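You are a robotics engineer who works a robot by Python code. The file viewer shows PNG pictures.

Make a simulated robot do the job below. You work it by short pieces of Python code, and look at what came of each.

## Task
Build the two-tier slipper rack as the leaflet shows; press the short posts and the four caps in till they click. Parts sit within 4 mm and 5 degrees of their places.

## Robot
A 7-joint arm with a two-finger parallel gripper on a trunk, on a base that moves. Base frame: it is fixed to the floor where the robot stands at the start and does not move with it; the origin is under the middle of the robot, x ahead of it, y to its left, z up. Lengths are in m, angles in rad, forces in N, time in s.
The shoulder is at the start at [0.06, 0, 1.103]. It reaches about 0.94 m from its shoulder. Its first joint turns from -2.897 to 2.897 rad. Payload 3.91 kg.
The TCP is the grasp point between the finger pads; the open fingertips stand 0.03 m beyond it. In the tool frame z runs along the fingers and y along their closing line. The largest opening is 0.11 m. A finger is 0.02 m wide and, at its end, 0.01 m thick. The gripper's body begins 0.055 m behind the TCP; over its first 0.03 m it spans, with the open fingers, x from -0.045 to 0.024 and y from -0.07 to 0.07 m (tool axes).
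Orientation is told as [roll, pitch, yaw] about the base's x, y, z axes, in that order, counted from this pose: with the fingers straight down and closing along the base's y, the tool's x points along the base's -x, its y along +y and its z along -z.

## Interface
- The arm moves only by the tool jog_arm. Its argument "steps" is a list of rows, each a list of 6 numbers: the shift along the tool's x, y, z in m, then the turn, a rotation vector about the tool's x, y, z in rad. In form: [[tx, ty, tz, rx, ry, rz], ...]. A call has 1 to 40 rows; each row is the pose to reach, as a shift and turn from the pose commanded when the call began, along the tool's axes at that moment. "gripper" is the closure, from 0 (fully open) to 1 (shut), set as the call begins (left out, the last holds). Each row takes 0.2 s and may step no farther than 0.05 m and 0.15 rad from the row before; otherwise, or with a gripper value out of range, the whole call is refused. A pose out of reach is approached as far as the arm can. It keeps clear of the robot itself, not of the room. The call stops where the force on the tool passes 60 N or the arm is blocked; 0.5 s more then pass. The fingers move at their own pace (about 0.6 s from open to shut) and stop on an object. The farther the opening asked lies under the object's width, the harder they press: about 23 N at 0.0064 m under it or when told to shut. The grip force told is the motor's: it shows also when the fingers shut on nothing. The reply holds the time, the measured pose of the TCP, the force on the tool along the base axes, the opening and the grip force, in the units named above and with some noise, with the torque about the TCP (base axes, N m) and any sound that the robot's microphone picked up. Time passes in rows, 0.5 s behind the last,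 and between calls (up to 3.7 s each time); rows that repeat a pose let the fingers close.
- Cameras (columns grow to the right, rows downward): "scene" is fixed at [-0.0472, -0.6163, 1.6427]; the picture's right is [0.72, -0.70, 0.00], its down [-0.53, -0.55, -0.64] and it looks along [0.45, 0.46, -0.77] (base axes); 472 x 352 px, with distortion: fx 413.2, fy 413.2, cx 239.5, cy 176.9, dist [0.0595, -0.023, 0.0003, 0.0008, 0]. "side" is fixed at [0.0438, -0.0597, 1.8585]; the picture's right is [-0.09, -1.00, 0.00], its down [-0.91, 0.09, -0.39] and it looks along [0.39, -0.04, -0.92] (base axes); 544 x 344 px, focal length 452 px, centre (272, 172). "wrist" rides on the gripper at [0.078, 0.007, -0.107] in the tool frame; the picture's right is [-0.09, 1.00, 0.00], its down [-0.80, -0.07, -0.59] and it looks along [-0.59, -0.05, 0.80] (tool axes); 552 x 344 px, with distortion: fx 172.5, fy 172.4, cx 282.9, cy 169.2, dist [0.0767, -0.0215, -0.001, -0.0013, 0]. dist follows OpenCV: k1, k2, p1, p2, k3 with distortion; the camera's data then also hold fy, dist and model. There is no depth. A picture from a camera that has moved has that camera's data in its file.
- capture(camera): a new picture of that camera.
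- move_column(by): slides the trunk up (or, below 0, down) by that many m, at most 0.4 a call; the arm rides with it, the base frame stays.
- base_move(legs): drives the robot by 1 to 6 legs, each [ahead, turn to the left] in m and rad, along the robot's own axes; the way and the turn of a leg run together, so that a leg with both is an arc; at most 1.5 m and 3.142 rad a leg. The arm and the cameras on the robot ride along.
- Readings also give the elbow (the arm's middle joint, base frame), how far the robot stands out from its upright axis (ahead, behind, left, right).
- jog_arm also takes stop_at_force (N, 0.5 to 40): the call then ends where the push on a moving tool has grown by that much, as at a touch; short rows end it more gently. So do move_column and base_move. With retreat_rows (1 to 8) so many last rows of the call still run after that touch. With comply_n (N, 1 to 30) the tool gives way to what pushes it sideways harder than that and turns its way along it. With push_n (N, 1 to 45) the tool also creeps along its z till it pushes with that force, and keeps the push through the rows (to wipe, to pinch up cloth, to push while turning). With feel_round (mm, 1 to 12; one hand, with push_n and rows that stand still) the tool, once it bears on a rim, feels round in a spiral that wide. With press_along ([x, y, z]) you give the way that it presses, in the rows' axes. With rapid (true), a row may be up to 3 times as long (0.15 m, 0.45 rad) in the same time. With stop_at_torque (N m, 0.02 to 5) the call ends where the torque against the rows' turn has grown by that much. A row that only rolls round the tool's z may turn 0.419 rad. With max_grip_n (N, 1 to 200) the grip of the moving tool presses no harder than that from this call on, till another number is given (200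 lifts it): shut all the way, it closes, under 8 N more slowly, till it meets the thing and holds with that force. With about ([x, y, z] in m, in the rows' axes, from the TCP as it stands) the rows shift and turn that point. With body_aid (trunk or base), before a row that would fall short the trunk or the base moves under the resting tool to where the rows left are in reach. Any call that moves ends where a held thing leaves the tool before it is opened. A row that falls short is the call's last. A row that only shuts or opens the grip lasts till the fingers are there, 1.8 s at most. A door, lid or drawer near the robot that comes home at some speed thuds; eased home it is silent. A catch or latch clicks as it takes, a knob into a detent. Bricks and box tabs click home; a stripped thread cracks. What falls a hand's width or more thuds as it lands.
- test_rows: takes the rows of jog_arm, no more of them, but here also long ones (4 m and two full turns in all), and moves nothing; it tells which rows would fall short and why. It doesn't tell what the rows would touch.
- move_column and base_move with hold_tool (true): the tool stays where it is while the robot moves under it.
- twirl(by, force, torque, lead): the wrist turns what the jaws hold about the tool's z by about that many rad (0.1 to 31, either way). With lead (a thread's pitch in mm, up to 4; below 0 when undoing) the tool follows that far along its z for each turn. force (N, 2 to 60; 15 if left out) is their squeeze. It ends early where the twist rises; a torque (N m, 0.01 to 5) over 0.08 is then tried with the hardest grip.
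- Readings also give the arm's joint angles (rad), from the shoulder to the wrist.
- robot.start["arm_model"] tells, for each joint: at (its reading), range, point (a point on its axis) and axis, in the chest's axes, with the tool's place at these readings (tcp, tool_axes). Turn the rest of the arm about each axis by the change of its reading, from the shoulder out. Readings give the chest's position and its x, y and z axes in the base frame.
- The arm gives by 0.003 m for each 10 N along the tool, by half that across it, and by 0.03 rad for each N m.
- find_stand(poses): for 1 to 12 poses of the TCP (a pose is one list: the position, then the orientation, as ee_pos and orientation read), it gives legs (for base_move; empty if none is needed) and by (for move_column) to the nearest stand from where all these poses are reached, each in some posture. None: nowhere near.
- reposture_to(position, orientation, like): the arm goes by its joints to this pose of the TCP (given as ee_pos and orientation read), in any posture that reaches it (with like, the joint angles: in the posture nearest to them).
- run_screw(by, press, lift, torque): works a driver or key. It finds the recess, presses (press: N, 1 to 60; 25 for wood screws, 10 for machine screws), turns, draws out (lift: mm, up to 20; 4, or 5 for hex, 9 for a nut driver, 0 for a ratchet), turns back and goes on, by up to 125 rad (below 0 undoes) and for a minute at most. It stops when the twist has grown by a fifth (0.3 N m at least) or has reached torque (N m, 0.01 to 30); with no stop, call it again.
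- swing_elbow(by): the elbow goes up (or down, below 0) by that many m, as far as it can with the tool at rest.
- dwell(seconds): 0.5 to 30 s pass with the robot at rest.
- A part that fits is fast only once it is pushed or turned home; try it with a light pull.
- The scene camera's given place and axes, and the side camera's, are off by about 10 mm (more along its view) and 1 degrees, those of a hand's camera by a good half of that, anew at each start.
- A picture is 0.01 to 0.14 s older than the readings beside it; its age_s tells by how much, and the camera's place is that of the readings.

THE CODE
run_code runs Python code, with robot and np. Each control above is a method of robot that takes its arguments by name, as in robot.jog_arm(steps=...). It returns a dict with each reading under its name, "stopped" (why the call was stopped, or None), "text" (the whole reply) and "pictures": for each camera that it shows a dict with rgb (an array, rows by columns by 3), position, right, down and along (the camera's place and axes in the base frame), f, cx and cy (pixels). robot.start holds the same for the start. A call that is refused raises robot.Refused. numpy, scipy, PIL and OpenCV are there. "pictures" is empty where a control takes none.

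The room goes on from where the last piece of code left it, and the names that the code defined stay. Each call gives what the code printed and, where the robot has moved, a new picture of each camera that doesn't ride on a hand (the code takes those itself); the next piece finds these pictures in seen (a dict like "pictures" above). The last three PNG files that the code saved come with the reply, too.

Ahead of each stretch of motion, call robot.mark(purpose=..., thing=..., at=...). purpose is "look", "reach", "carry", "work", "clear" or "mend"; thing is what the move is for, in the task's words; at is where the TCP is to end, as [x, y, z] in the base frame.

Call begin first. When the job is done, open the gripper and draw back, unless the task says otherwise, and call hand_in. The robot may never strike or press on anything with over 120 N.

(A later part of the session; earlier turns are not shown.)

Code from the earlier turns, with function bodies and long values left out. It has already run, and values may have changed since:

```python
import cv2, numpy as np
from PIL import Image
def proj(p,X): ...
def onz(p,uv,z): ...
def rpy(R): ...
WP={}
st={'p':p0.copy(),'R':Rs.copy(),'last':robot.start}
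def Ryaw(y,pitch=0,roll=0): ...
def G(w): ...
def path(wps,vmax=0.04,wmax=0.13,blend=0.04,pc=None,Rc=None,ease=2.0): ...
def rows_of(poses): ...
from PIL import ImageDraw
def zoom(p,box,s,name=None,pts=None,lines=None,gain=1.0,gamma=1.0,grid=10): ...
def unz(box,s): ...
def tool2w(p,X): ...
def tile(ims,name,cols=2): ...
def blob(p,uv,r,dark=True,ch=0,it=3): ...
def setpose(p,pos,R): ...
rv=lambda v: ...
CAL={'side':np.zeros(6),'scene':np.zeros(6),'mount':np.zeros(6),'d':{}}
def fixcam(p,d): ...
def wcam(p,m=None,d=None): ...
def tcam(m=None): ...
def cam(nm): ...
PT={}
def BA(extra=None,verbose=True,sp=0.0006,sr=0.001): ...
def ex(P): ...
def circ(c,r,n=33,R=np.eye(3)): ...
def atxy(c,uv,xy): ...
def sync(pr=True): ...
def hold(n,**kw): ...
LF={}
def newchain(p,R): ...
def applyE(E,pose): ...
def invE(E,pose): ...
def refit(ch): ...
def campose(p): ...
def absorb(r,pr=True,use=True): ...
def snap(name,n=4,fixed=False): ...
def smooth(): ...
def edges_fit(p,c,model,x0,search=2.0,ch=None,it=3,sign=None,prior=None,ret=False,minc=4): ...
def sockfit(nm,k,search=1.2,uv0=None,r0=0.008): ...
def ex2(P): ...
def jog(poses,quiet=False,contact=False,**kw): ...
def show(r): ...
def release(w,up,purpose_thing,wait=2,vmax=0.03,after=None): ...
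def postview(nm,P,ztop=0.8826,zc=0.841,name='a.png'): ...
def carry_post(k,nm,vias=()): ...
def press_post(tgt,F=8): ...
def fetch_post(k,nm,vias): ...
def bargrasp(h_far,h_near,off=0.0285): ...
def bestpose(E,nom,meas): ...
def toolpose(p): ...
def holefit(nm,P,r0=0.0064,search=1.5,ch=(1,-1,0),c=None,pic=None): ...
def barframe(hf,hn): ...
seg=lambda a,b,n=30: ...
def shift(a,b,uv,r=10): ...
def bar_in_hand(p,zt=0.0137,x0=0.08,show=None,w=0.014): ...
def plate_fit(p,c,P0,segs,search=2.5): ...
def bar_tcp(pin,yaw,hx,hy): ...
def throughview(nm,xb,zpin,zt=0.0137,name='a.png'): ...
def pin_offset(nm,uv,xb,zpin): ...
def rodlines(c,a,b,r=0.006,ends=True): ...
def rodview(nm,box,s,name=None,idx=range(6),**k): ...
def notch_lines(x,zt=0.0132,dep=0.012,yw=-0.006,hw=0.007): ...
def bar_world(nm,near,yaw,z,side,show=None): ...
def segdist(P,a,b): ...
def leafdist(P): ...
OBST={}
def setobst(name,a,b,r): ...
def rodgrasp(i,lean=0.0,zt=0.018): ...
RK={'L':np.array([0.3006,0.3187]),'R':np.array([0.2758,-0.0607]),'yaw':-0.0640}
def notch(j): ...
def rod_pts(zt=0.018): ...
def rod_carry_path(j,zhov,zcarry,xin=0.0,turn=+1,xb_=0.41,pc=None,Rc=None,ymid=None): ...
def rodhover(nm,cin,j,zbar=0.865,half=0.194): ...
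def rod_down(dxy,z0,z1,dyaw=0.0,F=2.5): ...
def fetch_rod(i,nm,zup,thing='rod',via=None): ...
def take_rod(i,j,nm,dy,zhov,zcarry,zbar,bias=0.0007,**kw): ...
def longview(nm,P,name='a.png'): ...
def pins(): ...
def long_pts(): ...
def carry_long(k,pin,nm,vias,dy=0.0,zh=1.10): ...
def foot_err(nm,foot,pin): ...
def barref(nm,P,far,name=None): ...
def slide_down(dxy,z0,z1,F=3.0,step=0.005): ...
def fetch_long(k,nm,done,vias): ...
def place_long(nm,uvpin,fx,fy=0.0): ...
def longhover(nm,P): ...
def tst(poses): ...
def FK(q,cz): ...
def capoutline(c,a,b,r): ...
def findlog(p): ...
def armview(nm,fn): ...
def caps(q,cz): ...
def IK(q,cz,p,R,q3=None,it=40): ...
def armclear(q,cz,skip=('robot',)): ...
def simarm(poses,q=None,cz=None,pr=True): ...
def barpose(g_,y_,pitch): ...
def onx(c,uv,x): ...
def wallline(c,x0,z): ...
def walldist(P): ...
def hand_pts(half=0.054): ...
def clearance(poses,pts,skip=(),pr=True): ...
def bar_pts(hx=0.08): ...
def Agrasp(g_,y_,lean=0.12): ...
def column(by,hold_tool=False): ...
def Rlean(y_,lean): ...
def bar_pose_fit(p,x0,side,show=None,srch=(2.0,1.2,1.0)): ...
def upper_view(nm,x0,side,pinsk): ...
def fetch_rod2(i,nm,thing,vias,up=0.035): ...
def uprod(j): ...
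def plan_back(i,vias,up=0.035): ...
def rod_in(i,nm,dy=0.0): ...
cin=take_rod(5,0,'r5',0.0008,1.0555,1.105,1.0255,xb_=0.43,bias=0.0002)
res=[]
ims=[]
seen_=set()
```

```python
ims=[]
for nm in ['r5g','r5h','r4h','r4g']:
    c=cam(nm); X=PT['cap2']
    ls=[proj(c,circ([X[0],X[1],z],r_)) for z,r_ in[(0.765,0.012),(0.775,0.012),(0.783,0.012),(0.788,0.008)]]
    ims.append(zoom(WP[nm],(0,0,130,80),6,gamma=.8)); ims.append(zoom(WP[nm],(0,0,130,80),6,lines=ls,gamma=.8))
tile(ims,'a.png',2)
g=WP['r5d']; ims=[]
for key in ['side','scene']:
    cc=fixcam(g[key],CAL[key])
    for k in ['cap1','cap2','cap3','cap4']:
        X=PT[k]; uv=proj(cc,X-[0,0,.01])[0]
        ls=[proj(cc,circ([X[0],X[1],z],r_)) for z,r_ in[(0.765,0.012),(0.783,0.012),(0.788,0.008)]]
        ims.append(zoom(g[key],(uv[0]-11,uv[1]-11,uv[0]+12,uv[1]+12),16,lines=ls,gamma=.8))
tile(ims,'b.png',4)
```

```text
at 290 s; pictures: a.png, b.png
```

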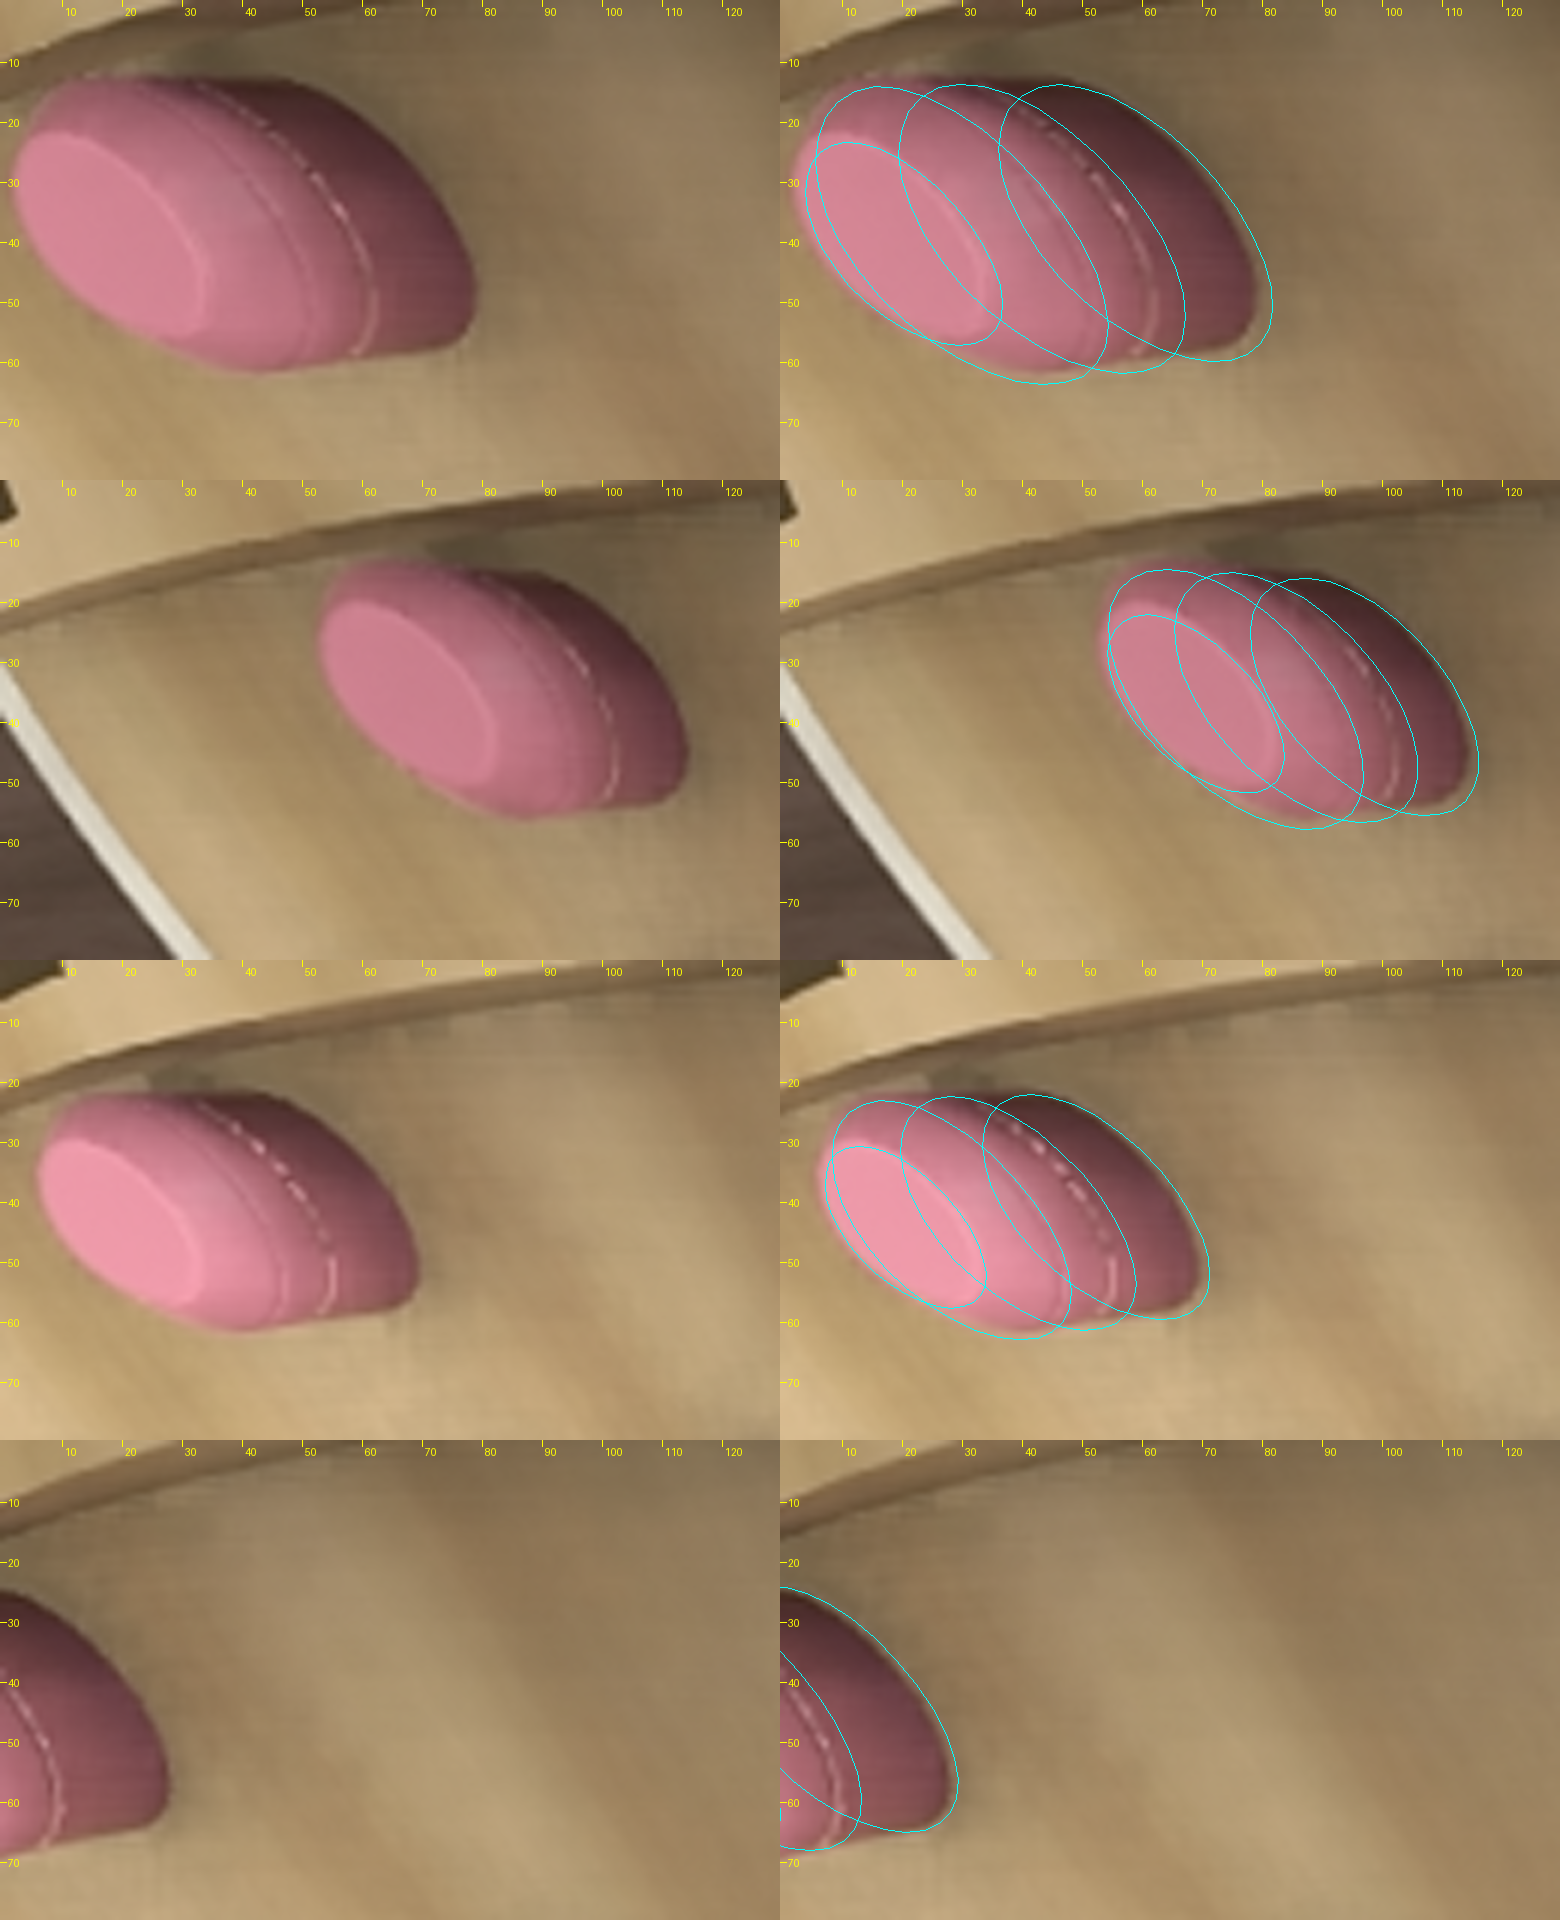

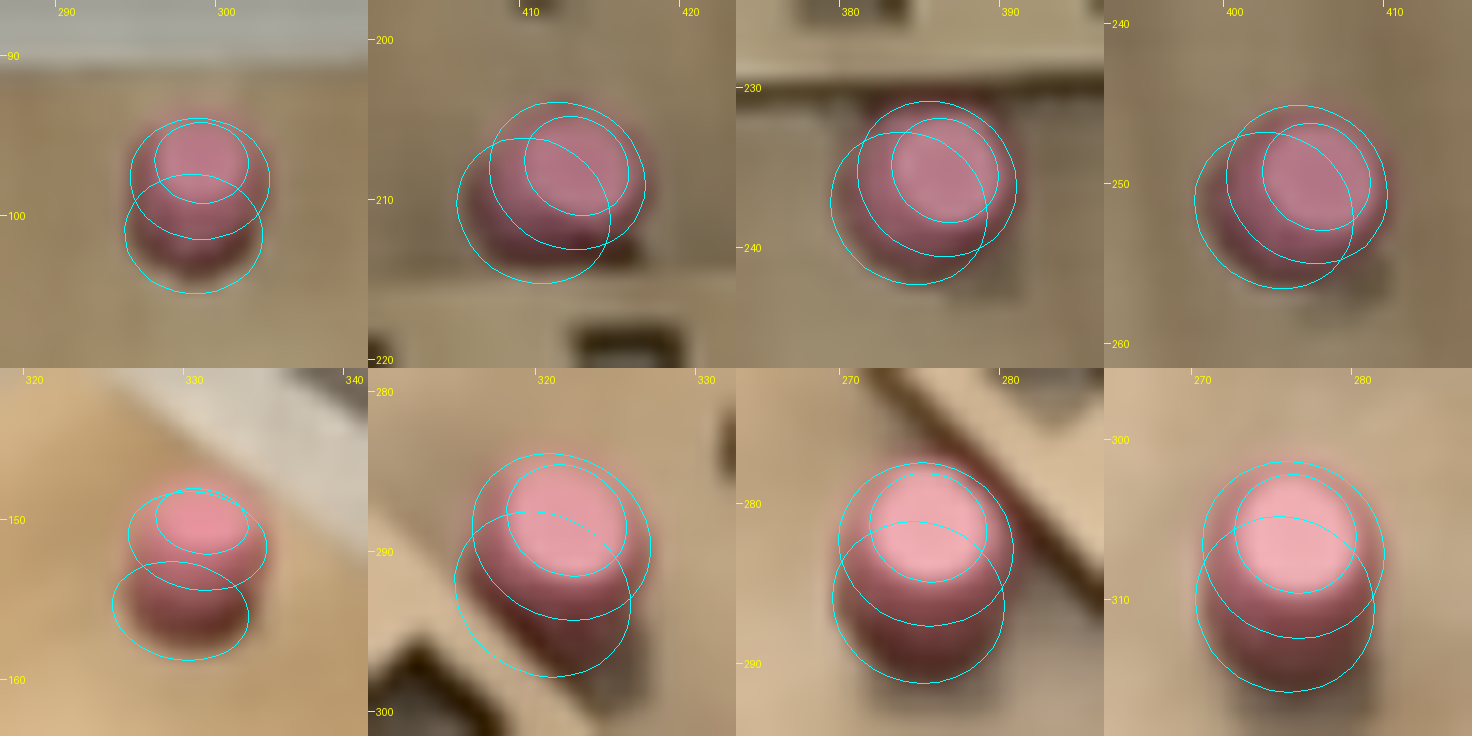

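```python
CAPP={'cap1':np.array([0.695,-0.2015]),'cap2':np.array([0.3508,-0.4446]),'cap3':np.array([0.2900,-0.3645]),'cap4':np.array([0.2512,-0.4034])}
ZT=0.0335   # cap's foot along the tool's z
def capgrasp(k,yaw,lean=0.0):
    R=Ryaw(yaw,lean); mid=np.array([*CAPP[k],0.777]); return mid-R@[0,0,ZT-0.012],R
def allclear(q,cz):
    out={}
    for nm,a,b,r_ in caps(q,cz):
        Pp=np.linspace(a,b,14)
        for k,(c_,d_,rr) in OBST.items():
            if k=='robot': continue
            d=segdist(Pp,c_,d_).min()-rr-r_
            if d<0.06: out[nm+'/'+k]=round(float(d),3)
        d=leafdist(Pp).min()-r_
        if d<0.06: out[nm+'/leaf']=round(float(d),3)
        d=walldist(Pp).min()-r_
        if d<0.06: out[nm+'/wall']=round(float(d),3)
    return out
p0=st['p']+[0,0,0.035]
for yaw in (-0.064,-0.3,0.3,0.7):
  for lean in (0,-0.12,-0.25):
    gp,gR=capgrasp('cap1',yaw,lean)
    ps=path([([0.36,0.08,1.10],Ryaw(1.3)),([0.55,-0.20,1.11],Ryaw(yaw+0.15,lean)),(gp-gR[:,2]*0.15,gR),(gp,None)],vmax=0.038,wmax=0.135,blend=0.04,ease=3,pc=p0,Rc=st['R'])
    print('yaw',yaw,'lean',lean,gp.round(3),(gp-gR[:,2]*0.2).round(3)); b,q=simarm(ps); print('   ',allclear(q,1.1316)); clearance(ps[3:],hand_pts())
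print(LF)
```

```text
yaw -0.064 lean 0 [ 0.695 -0.202  0.798] [ 0.695 -0.202  0.998]
arm (0.026, 'wrist', 'leaflet', 22) ik err 0.0 q end [ 0.25  1.29 -0.13  0.99  0.16  0.87 -0.32] elbow [ 0.423 -0.097  1.201]
    {'fore/leaf': 0.036, 'fore/wall': 0.029, 'wrist/leaf': 0.026, 'wrist/wall': 0.027, 'hand/leaf': 0.041, 'hand/wall': 0.032}
clearance 20 {'leaflet': (0.029, 14), 'kFR': (0.039, 4), 'upR': (0.043, 3), 'ur1': (0.047, 0), 'ur2': (0.049, 2), 'ur0': (0.05, 0), 'wall': (0.026, 15)}
yaw -0.064 lean -0.12 [ 0.692 -0.201  0.798] [ 0.669 -0.2    0.997]
arm (0.03, 'wrist', 'leaflet', 22) ik err 0.0 q end [ 0.25  1.22 -0.12  1.16  0.23  0.66 -0.4 ] elbow [ 0.417 -0.097  1.226]
    {'fore/leaf': 0.041, 'fore/wall': 0.056, 'wrist/leaf': 0.03, 'wrist/wall': 0.054, 'hand/leaf': 0.041, 'hand/wall': 0.049}
clearance 20 {'leaflet': (0.029, 15), 'kFR': (0.039, 4), 'upR': (0.043, 3), 'ur1': (0.047, 0), 'ur2': (0.05, 2), 'ur0': (0.05, 0), 'wall': (0.039, 19)}
yaw -0.064 lean -0.25 [ 0.69  -0.201  0.798] [ 0.64  -0.198  0.992]
arm (0.039, 'wrist', 'leaflet', 22) ik err 0.0 q end [ 0.27  1.17 -0.1   1.3   0.35  0.45 -0.54] elbow [ 0.41  -0.1    1.246]
    {'fore/upR': 0.059, 'fore/leaf': 0.05, 'wrist/leaf': 0.039, 'hand/leaf': 0.041}
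clearance 20 {'leaflet': (0.029, 14), 'kFR': (0.04, 4), 'upR': (0.043, 5), 'ur1': (0.047, 0), 'ur2': (0.049, 4), 'ur0': (0.049, 0), 'wall': (0.049, 19)}
yaw -0.3 lean 0 [ 0.695 -0.202  0.798] [ 0.695 -0.202  0.998]
arm (0.026, 'wrist', 'leaflet', 24) ik err 0.0 q end [ 0.24  1.29 -0.14  0.99  0.18  0.87 -0.1 ] elbow [ 0.423 -0.095  1.201]
    {'fore/leaf': 0.036, 'fore/wall': 0.029, 'wrist/leaf': 0.026, 'wrist/wall': 0.027, 'hand/leaf': 0.041, 'hand/wall': 0.032}
clearance 22 {'leaflet': (0.025, 16), 'kFR': (0.039, 6), 'upR': (0.043, 4), 'ur1': (0.046, 0), 'ur2': (0.049, 3), 'ur0': (0.049, 0), 'wall': (0.018, 17)}
yaw -0.3 lean -0.12 [ 0.693 -0.201  0.798] [ 0.67  -0.194  0.997]
arm (0.023, 'wrist', 'leaflet', 24) ik err 0.0 q end [ 0.23  1.22 -0.14  1.16  0.21  0.65 -0.13] elbow [ 0.419 -0.09   1.227]
    {'fore/upR': 0.059, 'fore/leaf': 0.035, 'fore/wall': 0.056, 'wrist/leaf': 0.023, 'wrist/wall': 0.053, 'hand/leaf': 0.036, 'hand/wall': 0.049}
clearance 22 {'leaflet': (0.02, 17), 'kFR': (0.04, 6), 'upR': (0.043, 4), 'ur1': (0.047, 0), 'ur0': (0.048, 0), 'ur2': (0.05, 5), 'wall': (0.027, 21)}
yaw -0.3 lean -0.25 [ 0.69  -0.2    0.798] [ 0.643 -0.185  0.992]
arm (0.027, 'wrist', 'leaflet', 24) ik err 0.0 q end [ 0.23  1.17 -0.13  1.31  0.28  0.43 -0.2 ] elbow [ 0.414 -0.087  1.246]
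    {'fore/kFR': 0.058, 'fore/upR': 0.051, 'fore/leaf': 0.038, 'wrist/leaf': 0.027, 'hand/leaf': 0.032}
clearance 22 {'leaflet': (0.017, 18), 'kFR': (0.041, 6), 'upR': (0.042, 6), 'ur1': (0.047, 2), 'ur0': (0.048, 0), 'ur2': (0.049, 5), 'wall': (0.037, 21)}
yaw 0.3 lean 0 [ 0.695 -0.202  0.798] [ 0.695 -0.202  0.998]
arm (0.026, 'wrist', 'leaflet', 21) ik err 0.0 q end [ 0.26  1.29 -0.1   0.99  0.13  0.87 -0.67] elbow [ 0.422 -0.1    1.201]
    {'fore/leaf': 0.036, 'fore/wall': 0.029, 'wrist/leaf': 0.026, 'wrist/wall': 0.028, 'hand/leaf': 0.041, 'hand/wall': 0.032}
clearance 20 {'leaflet': (0.018, 13), 'kFR': (0.038, 4), 'upR': (0.043, 3), 'ur1': (0.047, 0), 'ur2': (0.049, 2), 'ur0': (0.05, 0), 'wall': (0.013, 15)}
yaw 0.3 lean -0.12 [ 0.693 -0.202  0.798] [ 0.67  -0.209  0.997]
arm (0.039, 'wrist', 'leaflet', 22) ik err 0.0 q end [ 0.28  1.23 -0.1   1.13  0.25  0.7  -0.79] elbow [ 0.415 -0.106  1.223]
    {'fore/leaf': 0.05, 'fore/wall': 0.055, 'wrist/leaf': 0.039, 'wrist/wall': 0.051, 'hand/leaf': 0.049, 'hand/wall': 0.048}
clearance 20 {'leaflet': (0.025, 15), 'kFR': (0.038, 4), 'upR': (0.043, 3), 'ur1': (0.047, 0), 'ur2': (0.049, 2), 'ur0': (0.05, 0), 'wall': (0.022, 19)}
yaw 0.3 lean -0.25 [ 0.69  -0.203  0.798] [ 0.643 -0.218  0.992]
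arm (0.055, 'hand', 'leaflet', 21) ik err 0.0 q end [ 0.32  1.19 -0.07  1.26  0.43  0.54 -0.99] elbow [ 0.407 -0.117  1.239]
    {'wrist/leaf': 0.057, 'hand/leaf': 0.055}
clearance 20 {'leaflet': (0.033, 16), 'kFR': (0.039, 4), 'upR': (0.043, 3), 'ur1': (0.047, 0), 'ur2': (0.049, 2), 'ur0': (0.049, 0), 'wall': (0.032, 19)}
yaw 0.7 lean 0 [ 0.695 -0.202  0.798] [ 0.695 -0.202  0.998]
arm (0.026, 'wrist', 'leaflet', 21) ik err 0.0 q end [ 0.27  1.29 -0.08  0.99  0.1   0.87 -1.06] elbow [ 0.421 -0.104  1.202]
    {'fore/leaf': 0.037, 'fore/wall': 0.029, 'wrist/leaf': 0.026, 'wrist/wall': 0.028, 'hand/leaf': 0.041, 'hand/wall': 0.032}
clearance 20 {'leaflet': (0.013, 14), 'kFR': (0.037, 4), 'upR': (0.043, 3), 'ur1': (0.047, 0), 'ur2': (0.049, 2), 'ur0': (0.05, 0), 'wall': (0.004, 15)}
yaw 0.7 lean -0.12 [ 0.693 -0.203  0.798] [ 0.675 -0.219  0.997]
arm (0.047, 'wrist', 'leaflet', 22) ik err 0.0 q end [ 0.31  1.25 -0.07  1.08  0.24  0.76 -1.2 ] elbow [ 0.414 -0.115  1.215]
    {'fore/leaf': 0.058, 'fore/wall': 0.049, 'wrist/leaf': 0.047, 'wrist/wall': 0.045, 'hand/leaf': 0.056, 'hand/wall': 0.044}
clearance 20 {'leaflet': (0.028, 16), 'kFR': (0.037, 4), 'upR': (0.043, 4), 'ur1': (0.047, 0), 'ur2': (0.049, 2), 'ur0': (0.05, 0), 'wall': (0.011, 19)}
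yaw 0.7 lean -0.25 [ 0.691 -0.205  0.798] [ 0.653 -0.237  0.992]
arm (0.067, 'hand', 'leaflet', 22) ik err 0.0 q end [ 0.35  1.23 -0.05  1.16  0.43  0.68 -1.4 ] elbow [ 0.407 -0.13   1.225]
    {'hand/wall': 0.058}
clearance 20 {'kFR': (0.039, 4), 'leaflet': (0.04, 17), 'upR': (0.042, 4), 'ur1': (0.047, 0), 'ur2': (0.049, 2), 'ur0': (0.05, 0), 'wall': (0.019, 19)}
{'TL': array([0.7452, 0.2991, 1.0195]), 'TR': array([ 0.7135, -0.12  ,  1.022 ]), 'BR': array([ 0.5634, -0.109 ,  0.7625]), 'BL': array([0.5949, 0.3063, 0.7601])}
at 290 s; pictures: none, as the robot has not moved
```

```python
def capgrasp(k,yaw,lean=0.0,zm=0.0215):
    R=Ryaw(yaw,lean); mid=np.array([*CAPP[k],0.777]); return mid-R@[0,0,zm],R
gp,gR=capgrasp('cap1',0.05,-0.16,0.023); print(gp)
p0=st['p']+[0,0,0.035]
def cap1path(pc=None,Rc=None):
    return path([([0.365,0.075,1.10],Ryaw(1.3,-0.02)),([0.53,-0.21,1.10],Ryaw(0.15,-0.16)),([0.675,-0.212,0.93],gR),(gp+[0,0,0.04],None)],vmax=0.038,wmax=0.135,blend=[0.04,0.06,0.04],ease=3,pc=pc,Rc=Rc)
ps=cap1path(p0,st['R']); full=[(p0,st['R'])]+ps+[(gp,gR)]
b,q=simarm(full); print(allclear(q,1.1316)); clearance(full[3:],hand_pts(0.056)); print(tst(full)); print(np.array([[*q_,*rpy(R)] for q_,R in ps]).round(3))
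tips=np.array([[x,0,0.03] for x in(-.01,.01)])@gR.T+gp; print(tips)
```

```text
[ 0.6913 -0.2017  0.7997]
arm (0.037, 'wrist', 'leaflet', 23) ik err 0.0 q end [ 0.26  1.2  -0.12  1.2   0.29  0.61 -0.57] elbow [ 0.414 -0.1    1.233]
{'fore/leaf': 0.048, 'wrist/leaf': 0.037, 'hand/leaf': 0.044, 'hand/wall': 0.055}
clearance 21 {'leaflet': (0.032, 18), 'kFR': (0.037, 5), 'upR': (0.037, 5), 'ur0': (0.04, 0), 'ur1': (0.041, 0), 'ur2': (0.045, 4), 'wall': (0.036, 19)}
every row is in reach
[[ 0.341  0.121  1.075 -0.    -0.002  1.488]
 [ 0.348  0.107  1.083 -0.001 -0.008  1.428]
 [ 0.362  0.082  1.094 -0.    -0.017  1.328]
 [ 0.379  0.05   1.1   -0.006 -0.031  1.201]
 [ 0.398  0.018  1.1   -0.013 -0.046  1.073]
 [ 0.416 -0.013  1.1   -0.018 -0.062  0.945]
 [ 0.435 -0.045  1.1   -0.02  -0.078  0.817]
 [ 0.453 -0.077  1.1   -0.021 -0.095  0.689]
 [ 0.471 -0.109  1.1   -0.019 -0.111  0.56 ]
 [ 0.49  -0.141  1.1   -0.015 -0.127  0.432]
 [ 0.509 -0.172  1.099 -0.009 -0.143  0.302]
 [ 0.529 -0.194  1.091 -0.001 -0.158  0.171]
 [ 0.554 -0.208  1.07   0.    -0.16   0.134]
 [ 0.579 -0.211  1.043  0.    -0.16   0.117]
 [ 0.602 -0.211  1.015  0.    -0.16   0.1  ]
 [ 0.626 -0.211  0.987 -0.    -0.16   0.084]
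 [ 0.65  -0.212  0.959  0.    -0.16   0.067]
 [ 0.67  -0.211  0.928  0.    -0.16   0.05 ]
 [ 0.682 -0.208  0.894 -0.    -0.16   0.05 ]
 [ 0.687 -0.204  0.864 -0.    -0.16   0.05 ]
 [ 0.69  -0.202  0.846 -0.    -0.16   0.05 ]
 [ 0.691 -0.202  0.84  -0.    -0.16   0.05 ]]
[[ 0.706  -0.201   0.7717]
 [ 0.6863 -0.2019  0.7685]]
at 290 s; pictures: scene, side
```

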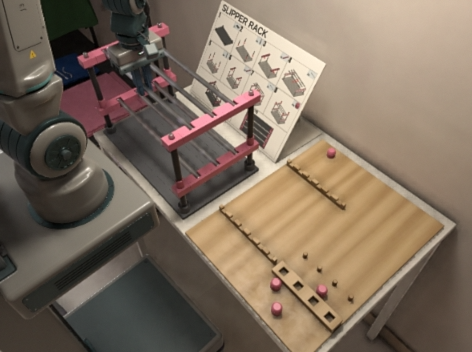

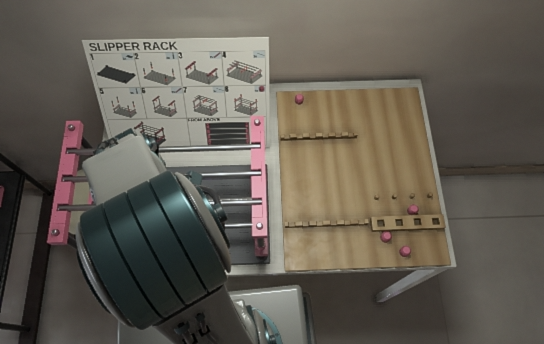

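```python
release(0.025,0.035,'rod'); snap('a_c1',fixed=True)
robot.mark(purpose='reach',thing='cap',at=list(gp))
ps=cap1path(); t=tst(ps); assert 'every' in t
r=jog(ps,gripper=G(0.042)); g=snap('c1h',fixed=True)
def caplines(c,xy,z0=0.765,R=np.eye(3)):
    o=np.array([*xy,z0]); return [proj(c,circ(o+R@[0,0,h],r_,R=R)) for h,r_ in[(0,0.012),(0.018,0.012),(0.023,0.008)]]
c=cam('c1h'); print(toolpose(g)[0]-gp,rpy(toolpose(g)[1]))
zoom(g,(235,90,335,200),9,'a.png',lines=caplines(c,CAPP['cap1']),gamma=.8)
Image.fromarray(g['rgb']).resize((1104,688),Image.BICUBIC).save('b.png')
```

```text
t 292.0 pos [0.3388, 0.1257, 1.0715] ori [0.002, 0.001, 1.505] F [-0.4, -0.6, 0.0] T [-0.01, -0.02, 0.0] w 0.0248 g 0.0
   q [-0.124, 0.016, 0.302, 2.393, -0.005, 0.737, -1.077] elbow [0.1007, 0.0169, 1.5122] chest z 1.1316 []
   est [0.3384 0.1263 1.072 ] [-0.0002  0.0001  1.5074] ee- [ 0.6 -0.5 -0.5] cam- [ 1.1  0.7 -0. ] rot [-0.2  2.2 -2.7]
t 296.8 pos [0.6904, -0.2011, 0.838] ori [-0.005, -0.159, 0.051] F [0.0, 0.5, 0.1] T [0.0, -0.01, 0.0] w 0.0419 g 0.1
   q [0.258, 1.122, -0.119, 1.243, 0.262, 0.644, -0.55] elbow [0.4068, -0.0949, 1.2637] chest z 1.1316 []
   est [ 0.6912 -0.2017  0.8396] [-0.0006 -0.1596  0.0501] ee- [-0.9  0.6 -1.7] cam- [-0.9 -0.3 -0.9] rot [-5.7  0.5 -0.4]
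[-0.0005 -0.0005  0.0393] [-0.0058 -0.1592  0.0505]
at 297 s; pictures: scene, side, a.png, b.png
```

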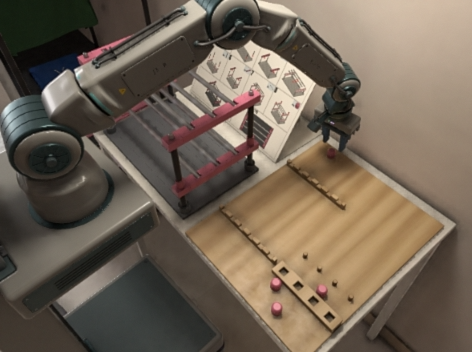

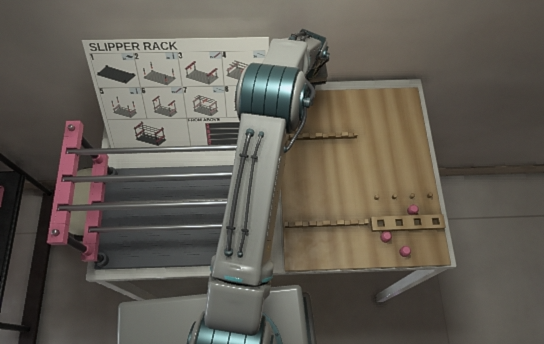

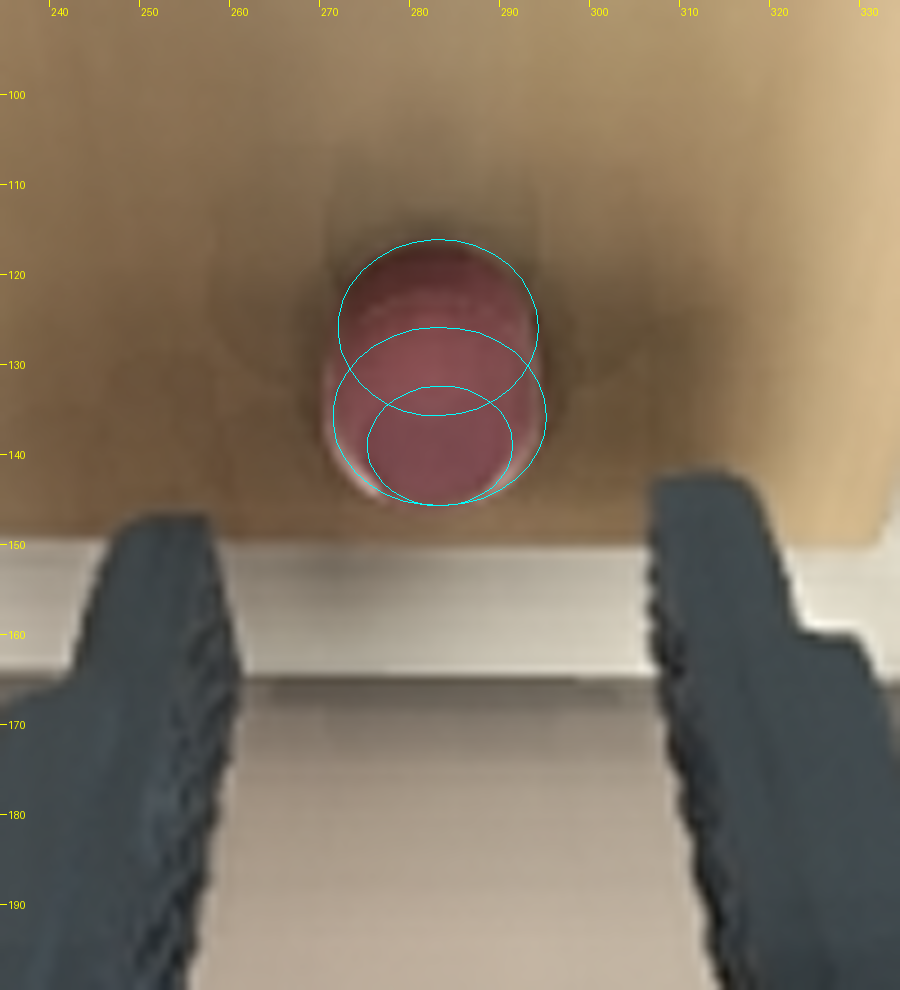

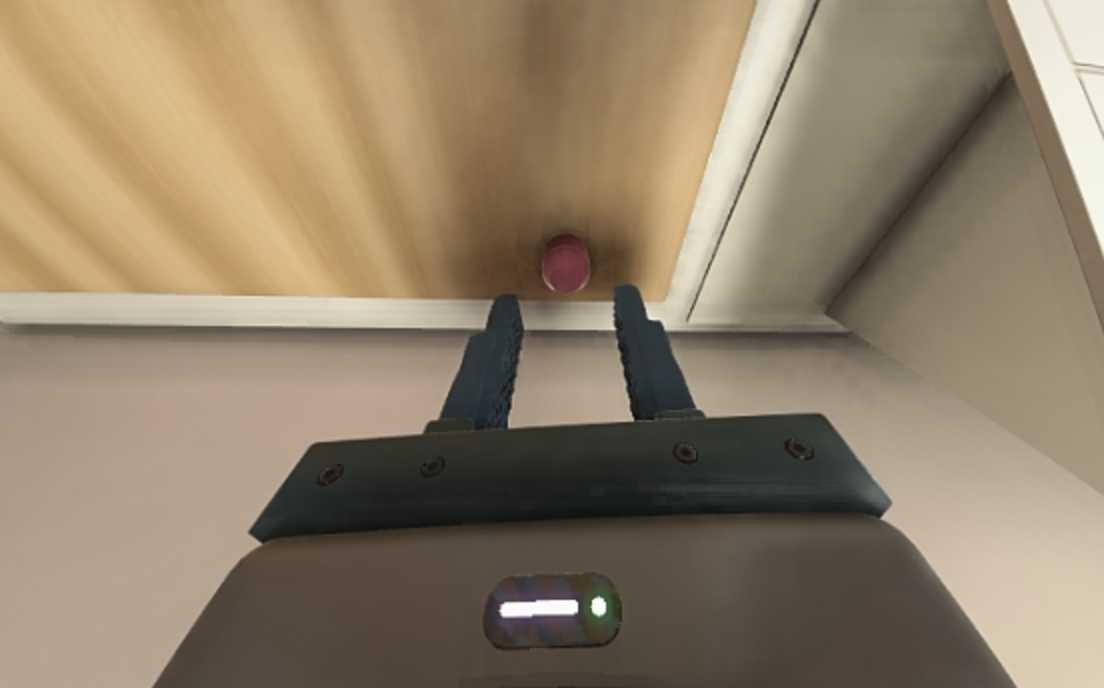

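```python
CAPP['cap1']=np.array([0.6953,-0.2022])
gp,gR=capgrasp('cap1',0.05,-0.16,0.023); gp=gp+[0.0004,0.0003,0.0004]
robot.mark(purpose='reach',thing='cap',at=list(gp))
r=jog([(gp+[0,0,z],gR) for z in np.arange(0.035,-1e-6,-0.005)],stop_at_force=5)
g=snap('c1g',fixed=True); c=cam('c1g'); print(toolpose(g)[0]-gp,rpy(toolpose(g)[1]))
zoom(g,(235,110,335,210),9,'a.png',lines=caplines(c,CAPP['cap1']),gamma=.7)
cs=fixcam(g['scene'],CAL['scene']); uv=proj(cs,[*CAPP['cap1'],.785])[0]
zoom(g['scene'],(uv[0]-22,uv[1]-28,uv[0]+22,uv[1]+16),16,'b.png',lines=caplines(cs,CAPP['cap1']),gamma=.7)
```

```text
t 298.8 pos [0.6912, -0.201, 0.8002] ori [-0.005, -0.159, 0.051] F [0.1, -0.5, 0.1] T [-0.03, 0.0, 0.04] w 0.0419 g 0.0
   q [0.267, 1.201, -0.106, 1.203, 0.264, 0.604, -0.555] elbow [0.4126, -0.1007, 1.2341] chest z 1.1316 []
   est [ 0.6919 -0.2022  0.8   ] [-0.0003 -0.1596  0.0501] ee- [-0.8  1.1  0.1] cam- [ 0.8 -0.3 -0.4] rot [-5.3  0.7 -0.8]
[-0.0001 -0.0004 -0.0001] [-0.0053 -0.1591  0.0501]
at 299 s; pictures: scene, side, a.png, b.png
```

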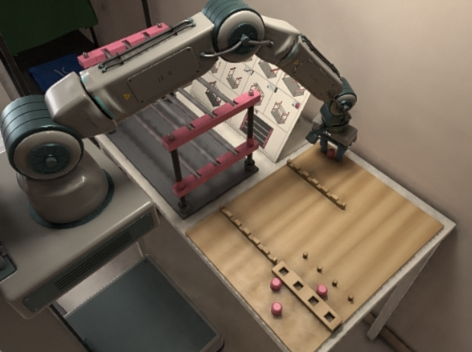

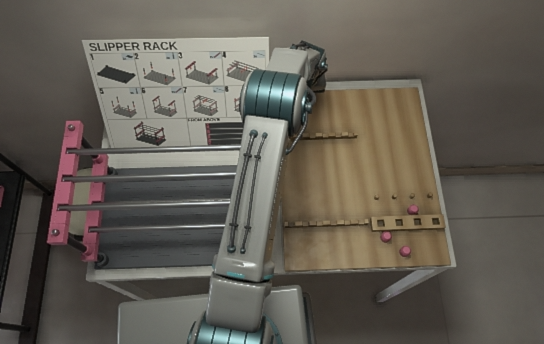

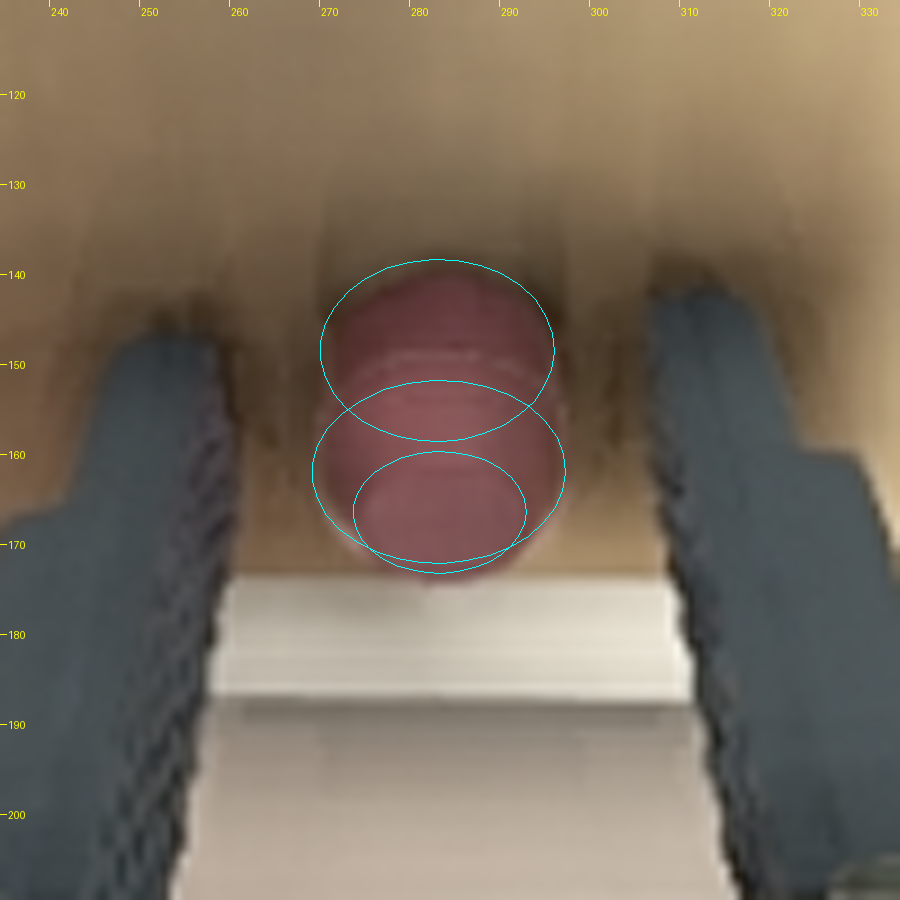

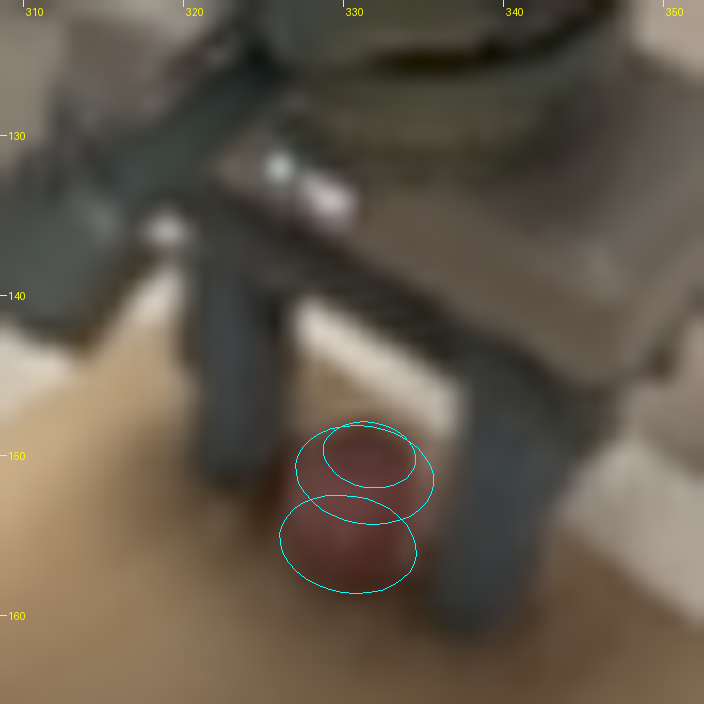

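```python
r=jog([(st['p']+[0.001,0.0003,0],st['R'])]*3,gripper=1.0,contact=True)
g=snap('c1b',n=8,fixed=True); c=cam('c1b'); print(toolpose(g)[0],rpy(toolpose(g)[1]))
zoom(g,(250,120,320,195),13,'a.png',lines=caplines(c,CAPP['cap1']+[0.0014,0.0003]),gamma=.6)
zoom(g,(250,120,320,195),13,'b.png',gamma=.6,gain=1.4)
```

```text
t 299.4 pos [0.6935, -0.2023, 0.7987] ori [-0.005, -0.159, 0.051] F [0.6, 0.6, -0.9] T [-0.01, 0.0, 0.0] w 0.0231 g 22.9
   q [0.265, 1.204, -0.106, 1.196, 0.264, 0.607, -0.553] elbow [0.414, -0.101, 1.2335] chest z 1.1316 ['mean force: [0.11, 0.25, -0.2]']
   est [ 0.6929 -0.2019  0.8   ] [-0.0003 -0.1596  0.0501] ee- [ 0.6 -0.4 -1.3] cam- [ 0.  -0.9  0.1] rot [-5.2  0.4 -0.2]
[ 0.693  -0.2027  0.7997] [-0.0056 -0.159   0.0507]
at 299 s; pictures: scene, side, a.png, b.png
```

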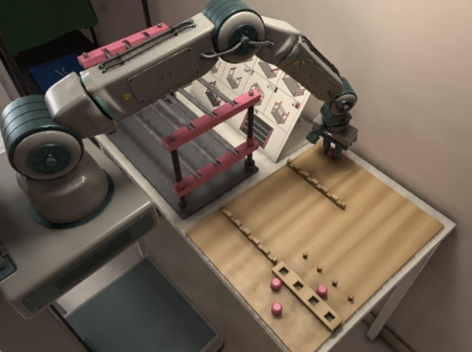

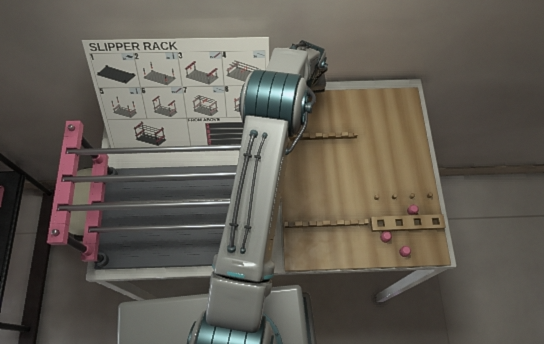

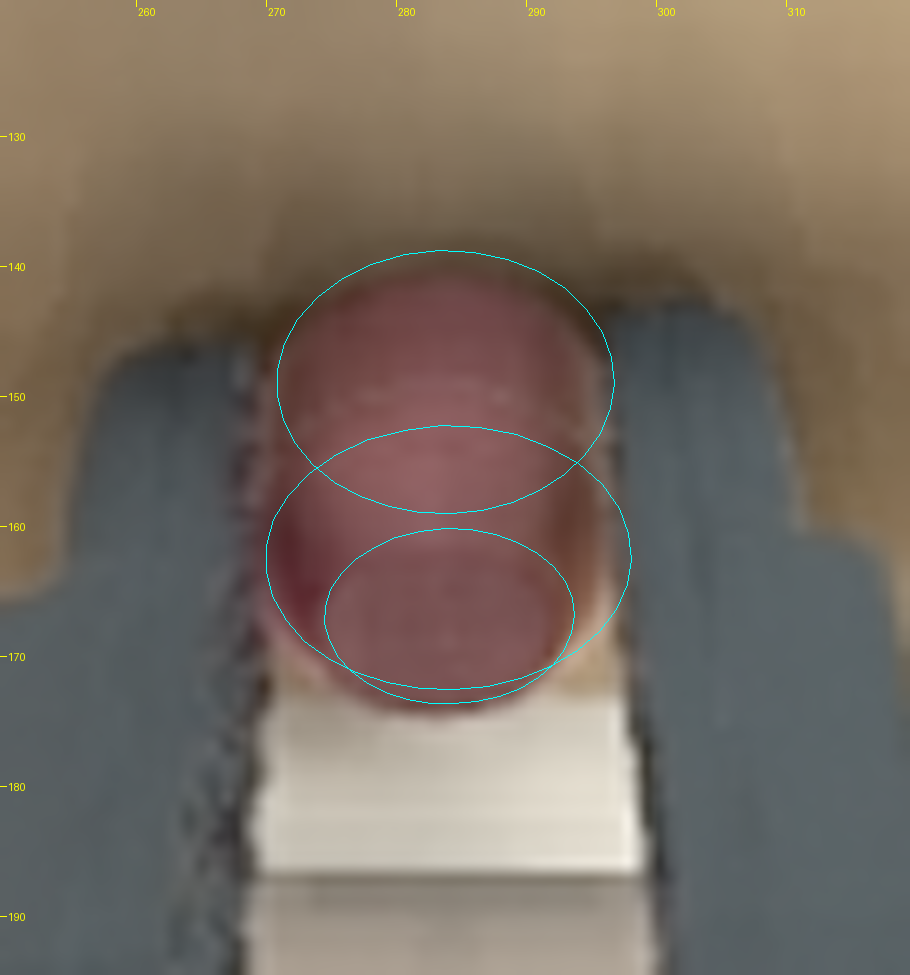

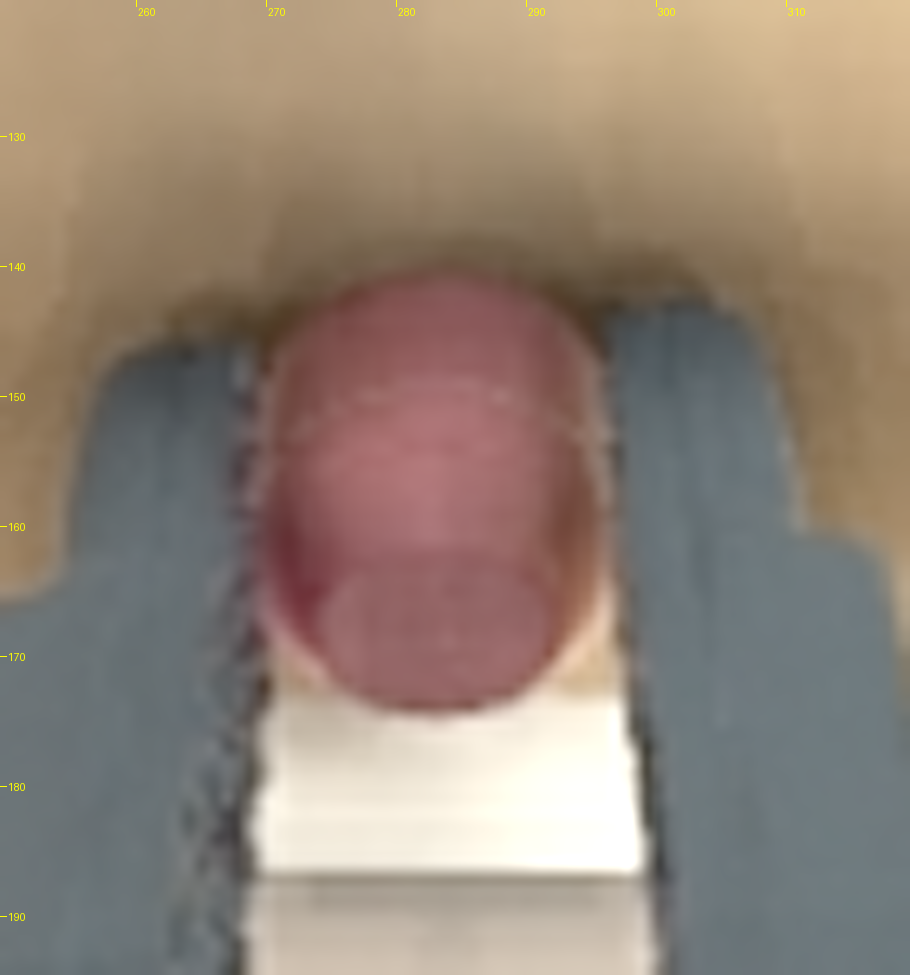

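```python
def capfit(nm,xy0,z0=0.765):
    g=WP[nm]; c=cam(nm); t,R=toolpose(g); u=-(R@[1,0,0]); a0=np.arctan2(u[1],u[0])
    def arc(o,r_,a1,a2): a=a0+np.linspace(a1,a2,17); return np.c_[o[0]+r_*np.cos(a),o[1]+r_*np.sin(a),np.full(17,o[2])]
    def model(x): return [arc([x[0],x[1],z0],0.0117,np.pi-0.9,np.pi+0.9),arc([x[0],x[1],z0+0.023],0.0078,-0.9,0.9)]
    x,rms=edges_fit(g,c,model,xy0,search=2.0,ch=[1,-1,0],minc=1.5)
    return x,rms,model
x,rms,model=capfit('c1b',[0.698,-0.2027]); print(x,rms)
c=cam('c1b'); print(onz(c,np.array([[283.1,168.3]]),0.788))
t,R=toolpose(WP['c1b']); foot=R.T@(np.array([*x,0.765])-t); axis=R.T@[0,0,1]; print('foot in hand',foot,'axis',axis)
zoom(WP['c1b'],(250,120,320,195),13,'a.png',lines=[proj(c,m) for m in model(x)],gamma=.6,gain=1.4)
PIN={'NL':np.array([0.3007,0.3182]),'NR':np.array([0.276,-0.0612])}
dd=np.array([np.cos(RK['yaw']),np.sin(RK['yaw'])])*0.2195
PIN['FL']=PIN['NL']+dd; PIN['FR']=PIN['NR']+dd; print(PIN)
g=WP['r5d']; ims=[]
def pinlines(c,xy): return [proj(c,circ([*xy,z],r_)) for z,r_ in[(1.0255,0.0062),(1.035,0.0035)]]
for key in ['side','scene']:
    cc=fixcam(g[key],CAL[key])
    for k in PIN:
        uv=proj(cc,[*PIN[k],1.03])[0]; ims.append(zoom(WP['c1h'][key] if k!='FR' and key=='side' and k!='NR' else g[key],(uv[0]-9,uv[1]-9,uv[0]+10,uv[1]+10),20,lines=pinlines(cc,PIN[k]),gamma=.8))
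tile(ims,'b.png',4)
```

```text
[ 0.6985 -0.2028] 0.22287595721289788
[[ 0.698  -0.2028  0.788 ]]
foot in hand [ 0.0001 -0.0002  0.0351] axis [-0.1583 -0.0056 -0.9874]
{'NL': array([0.3007, 0.3182]), 'NR': array([ 0.276 , -0.0612]), 'FL': array([0.5198, 0.3042]), 'FR': array([ 0.4951, -0.0752])}
at 299 s; pictures: a.png, b.png
```

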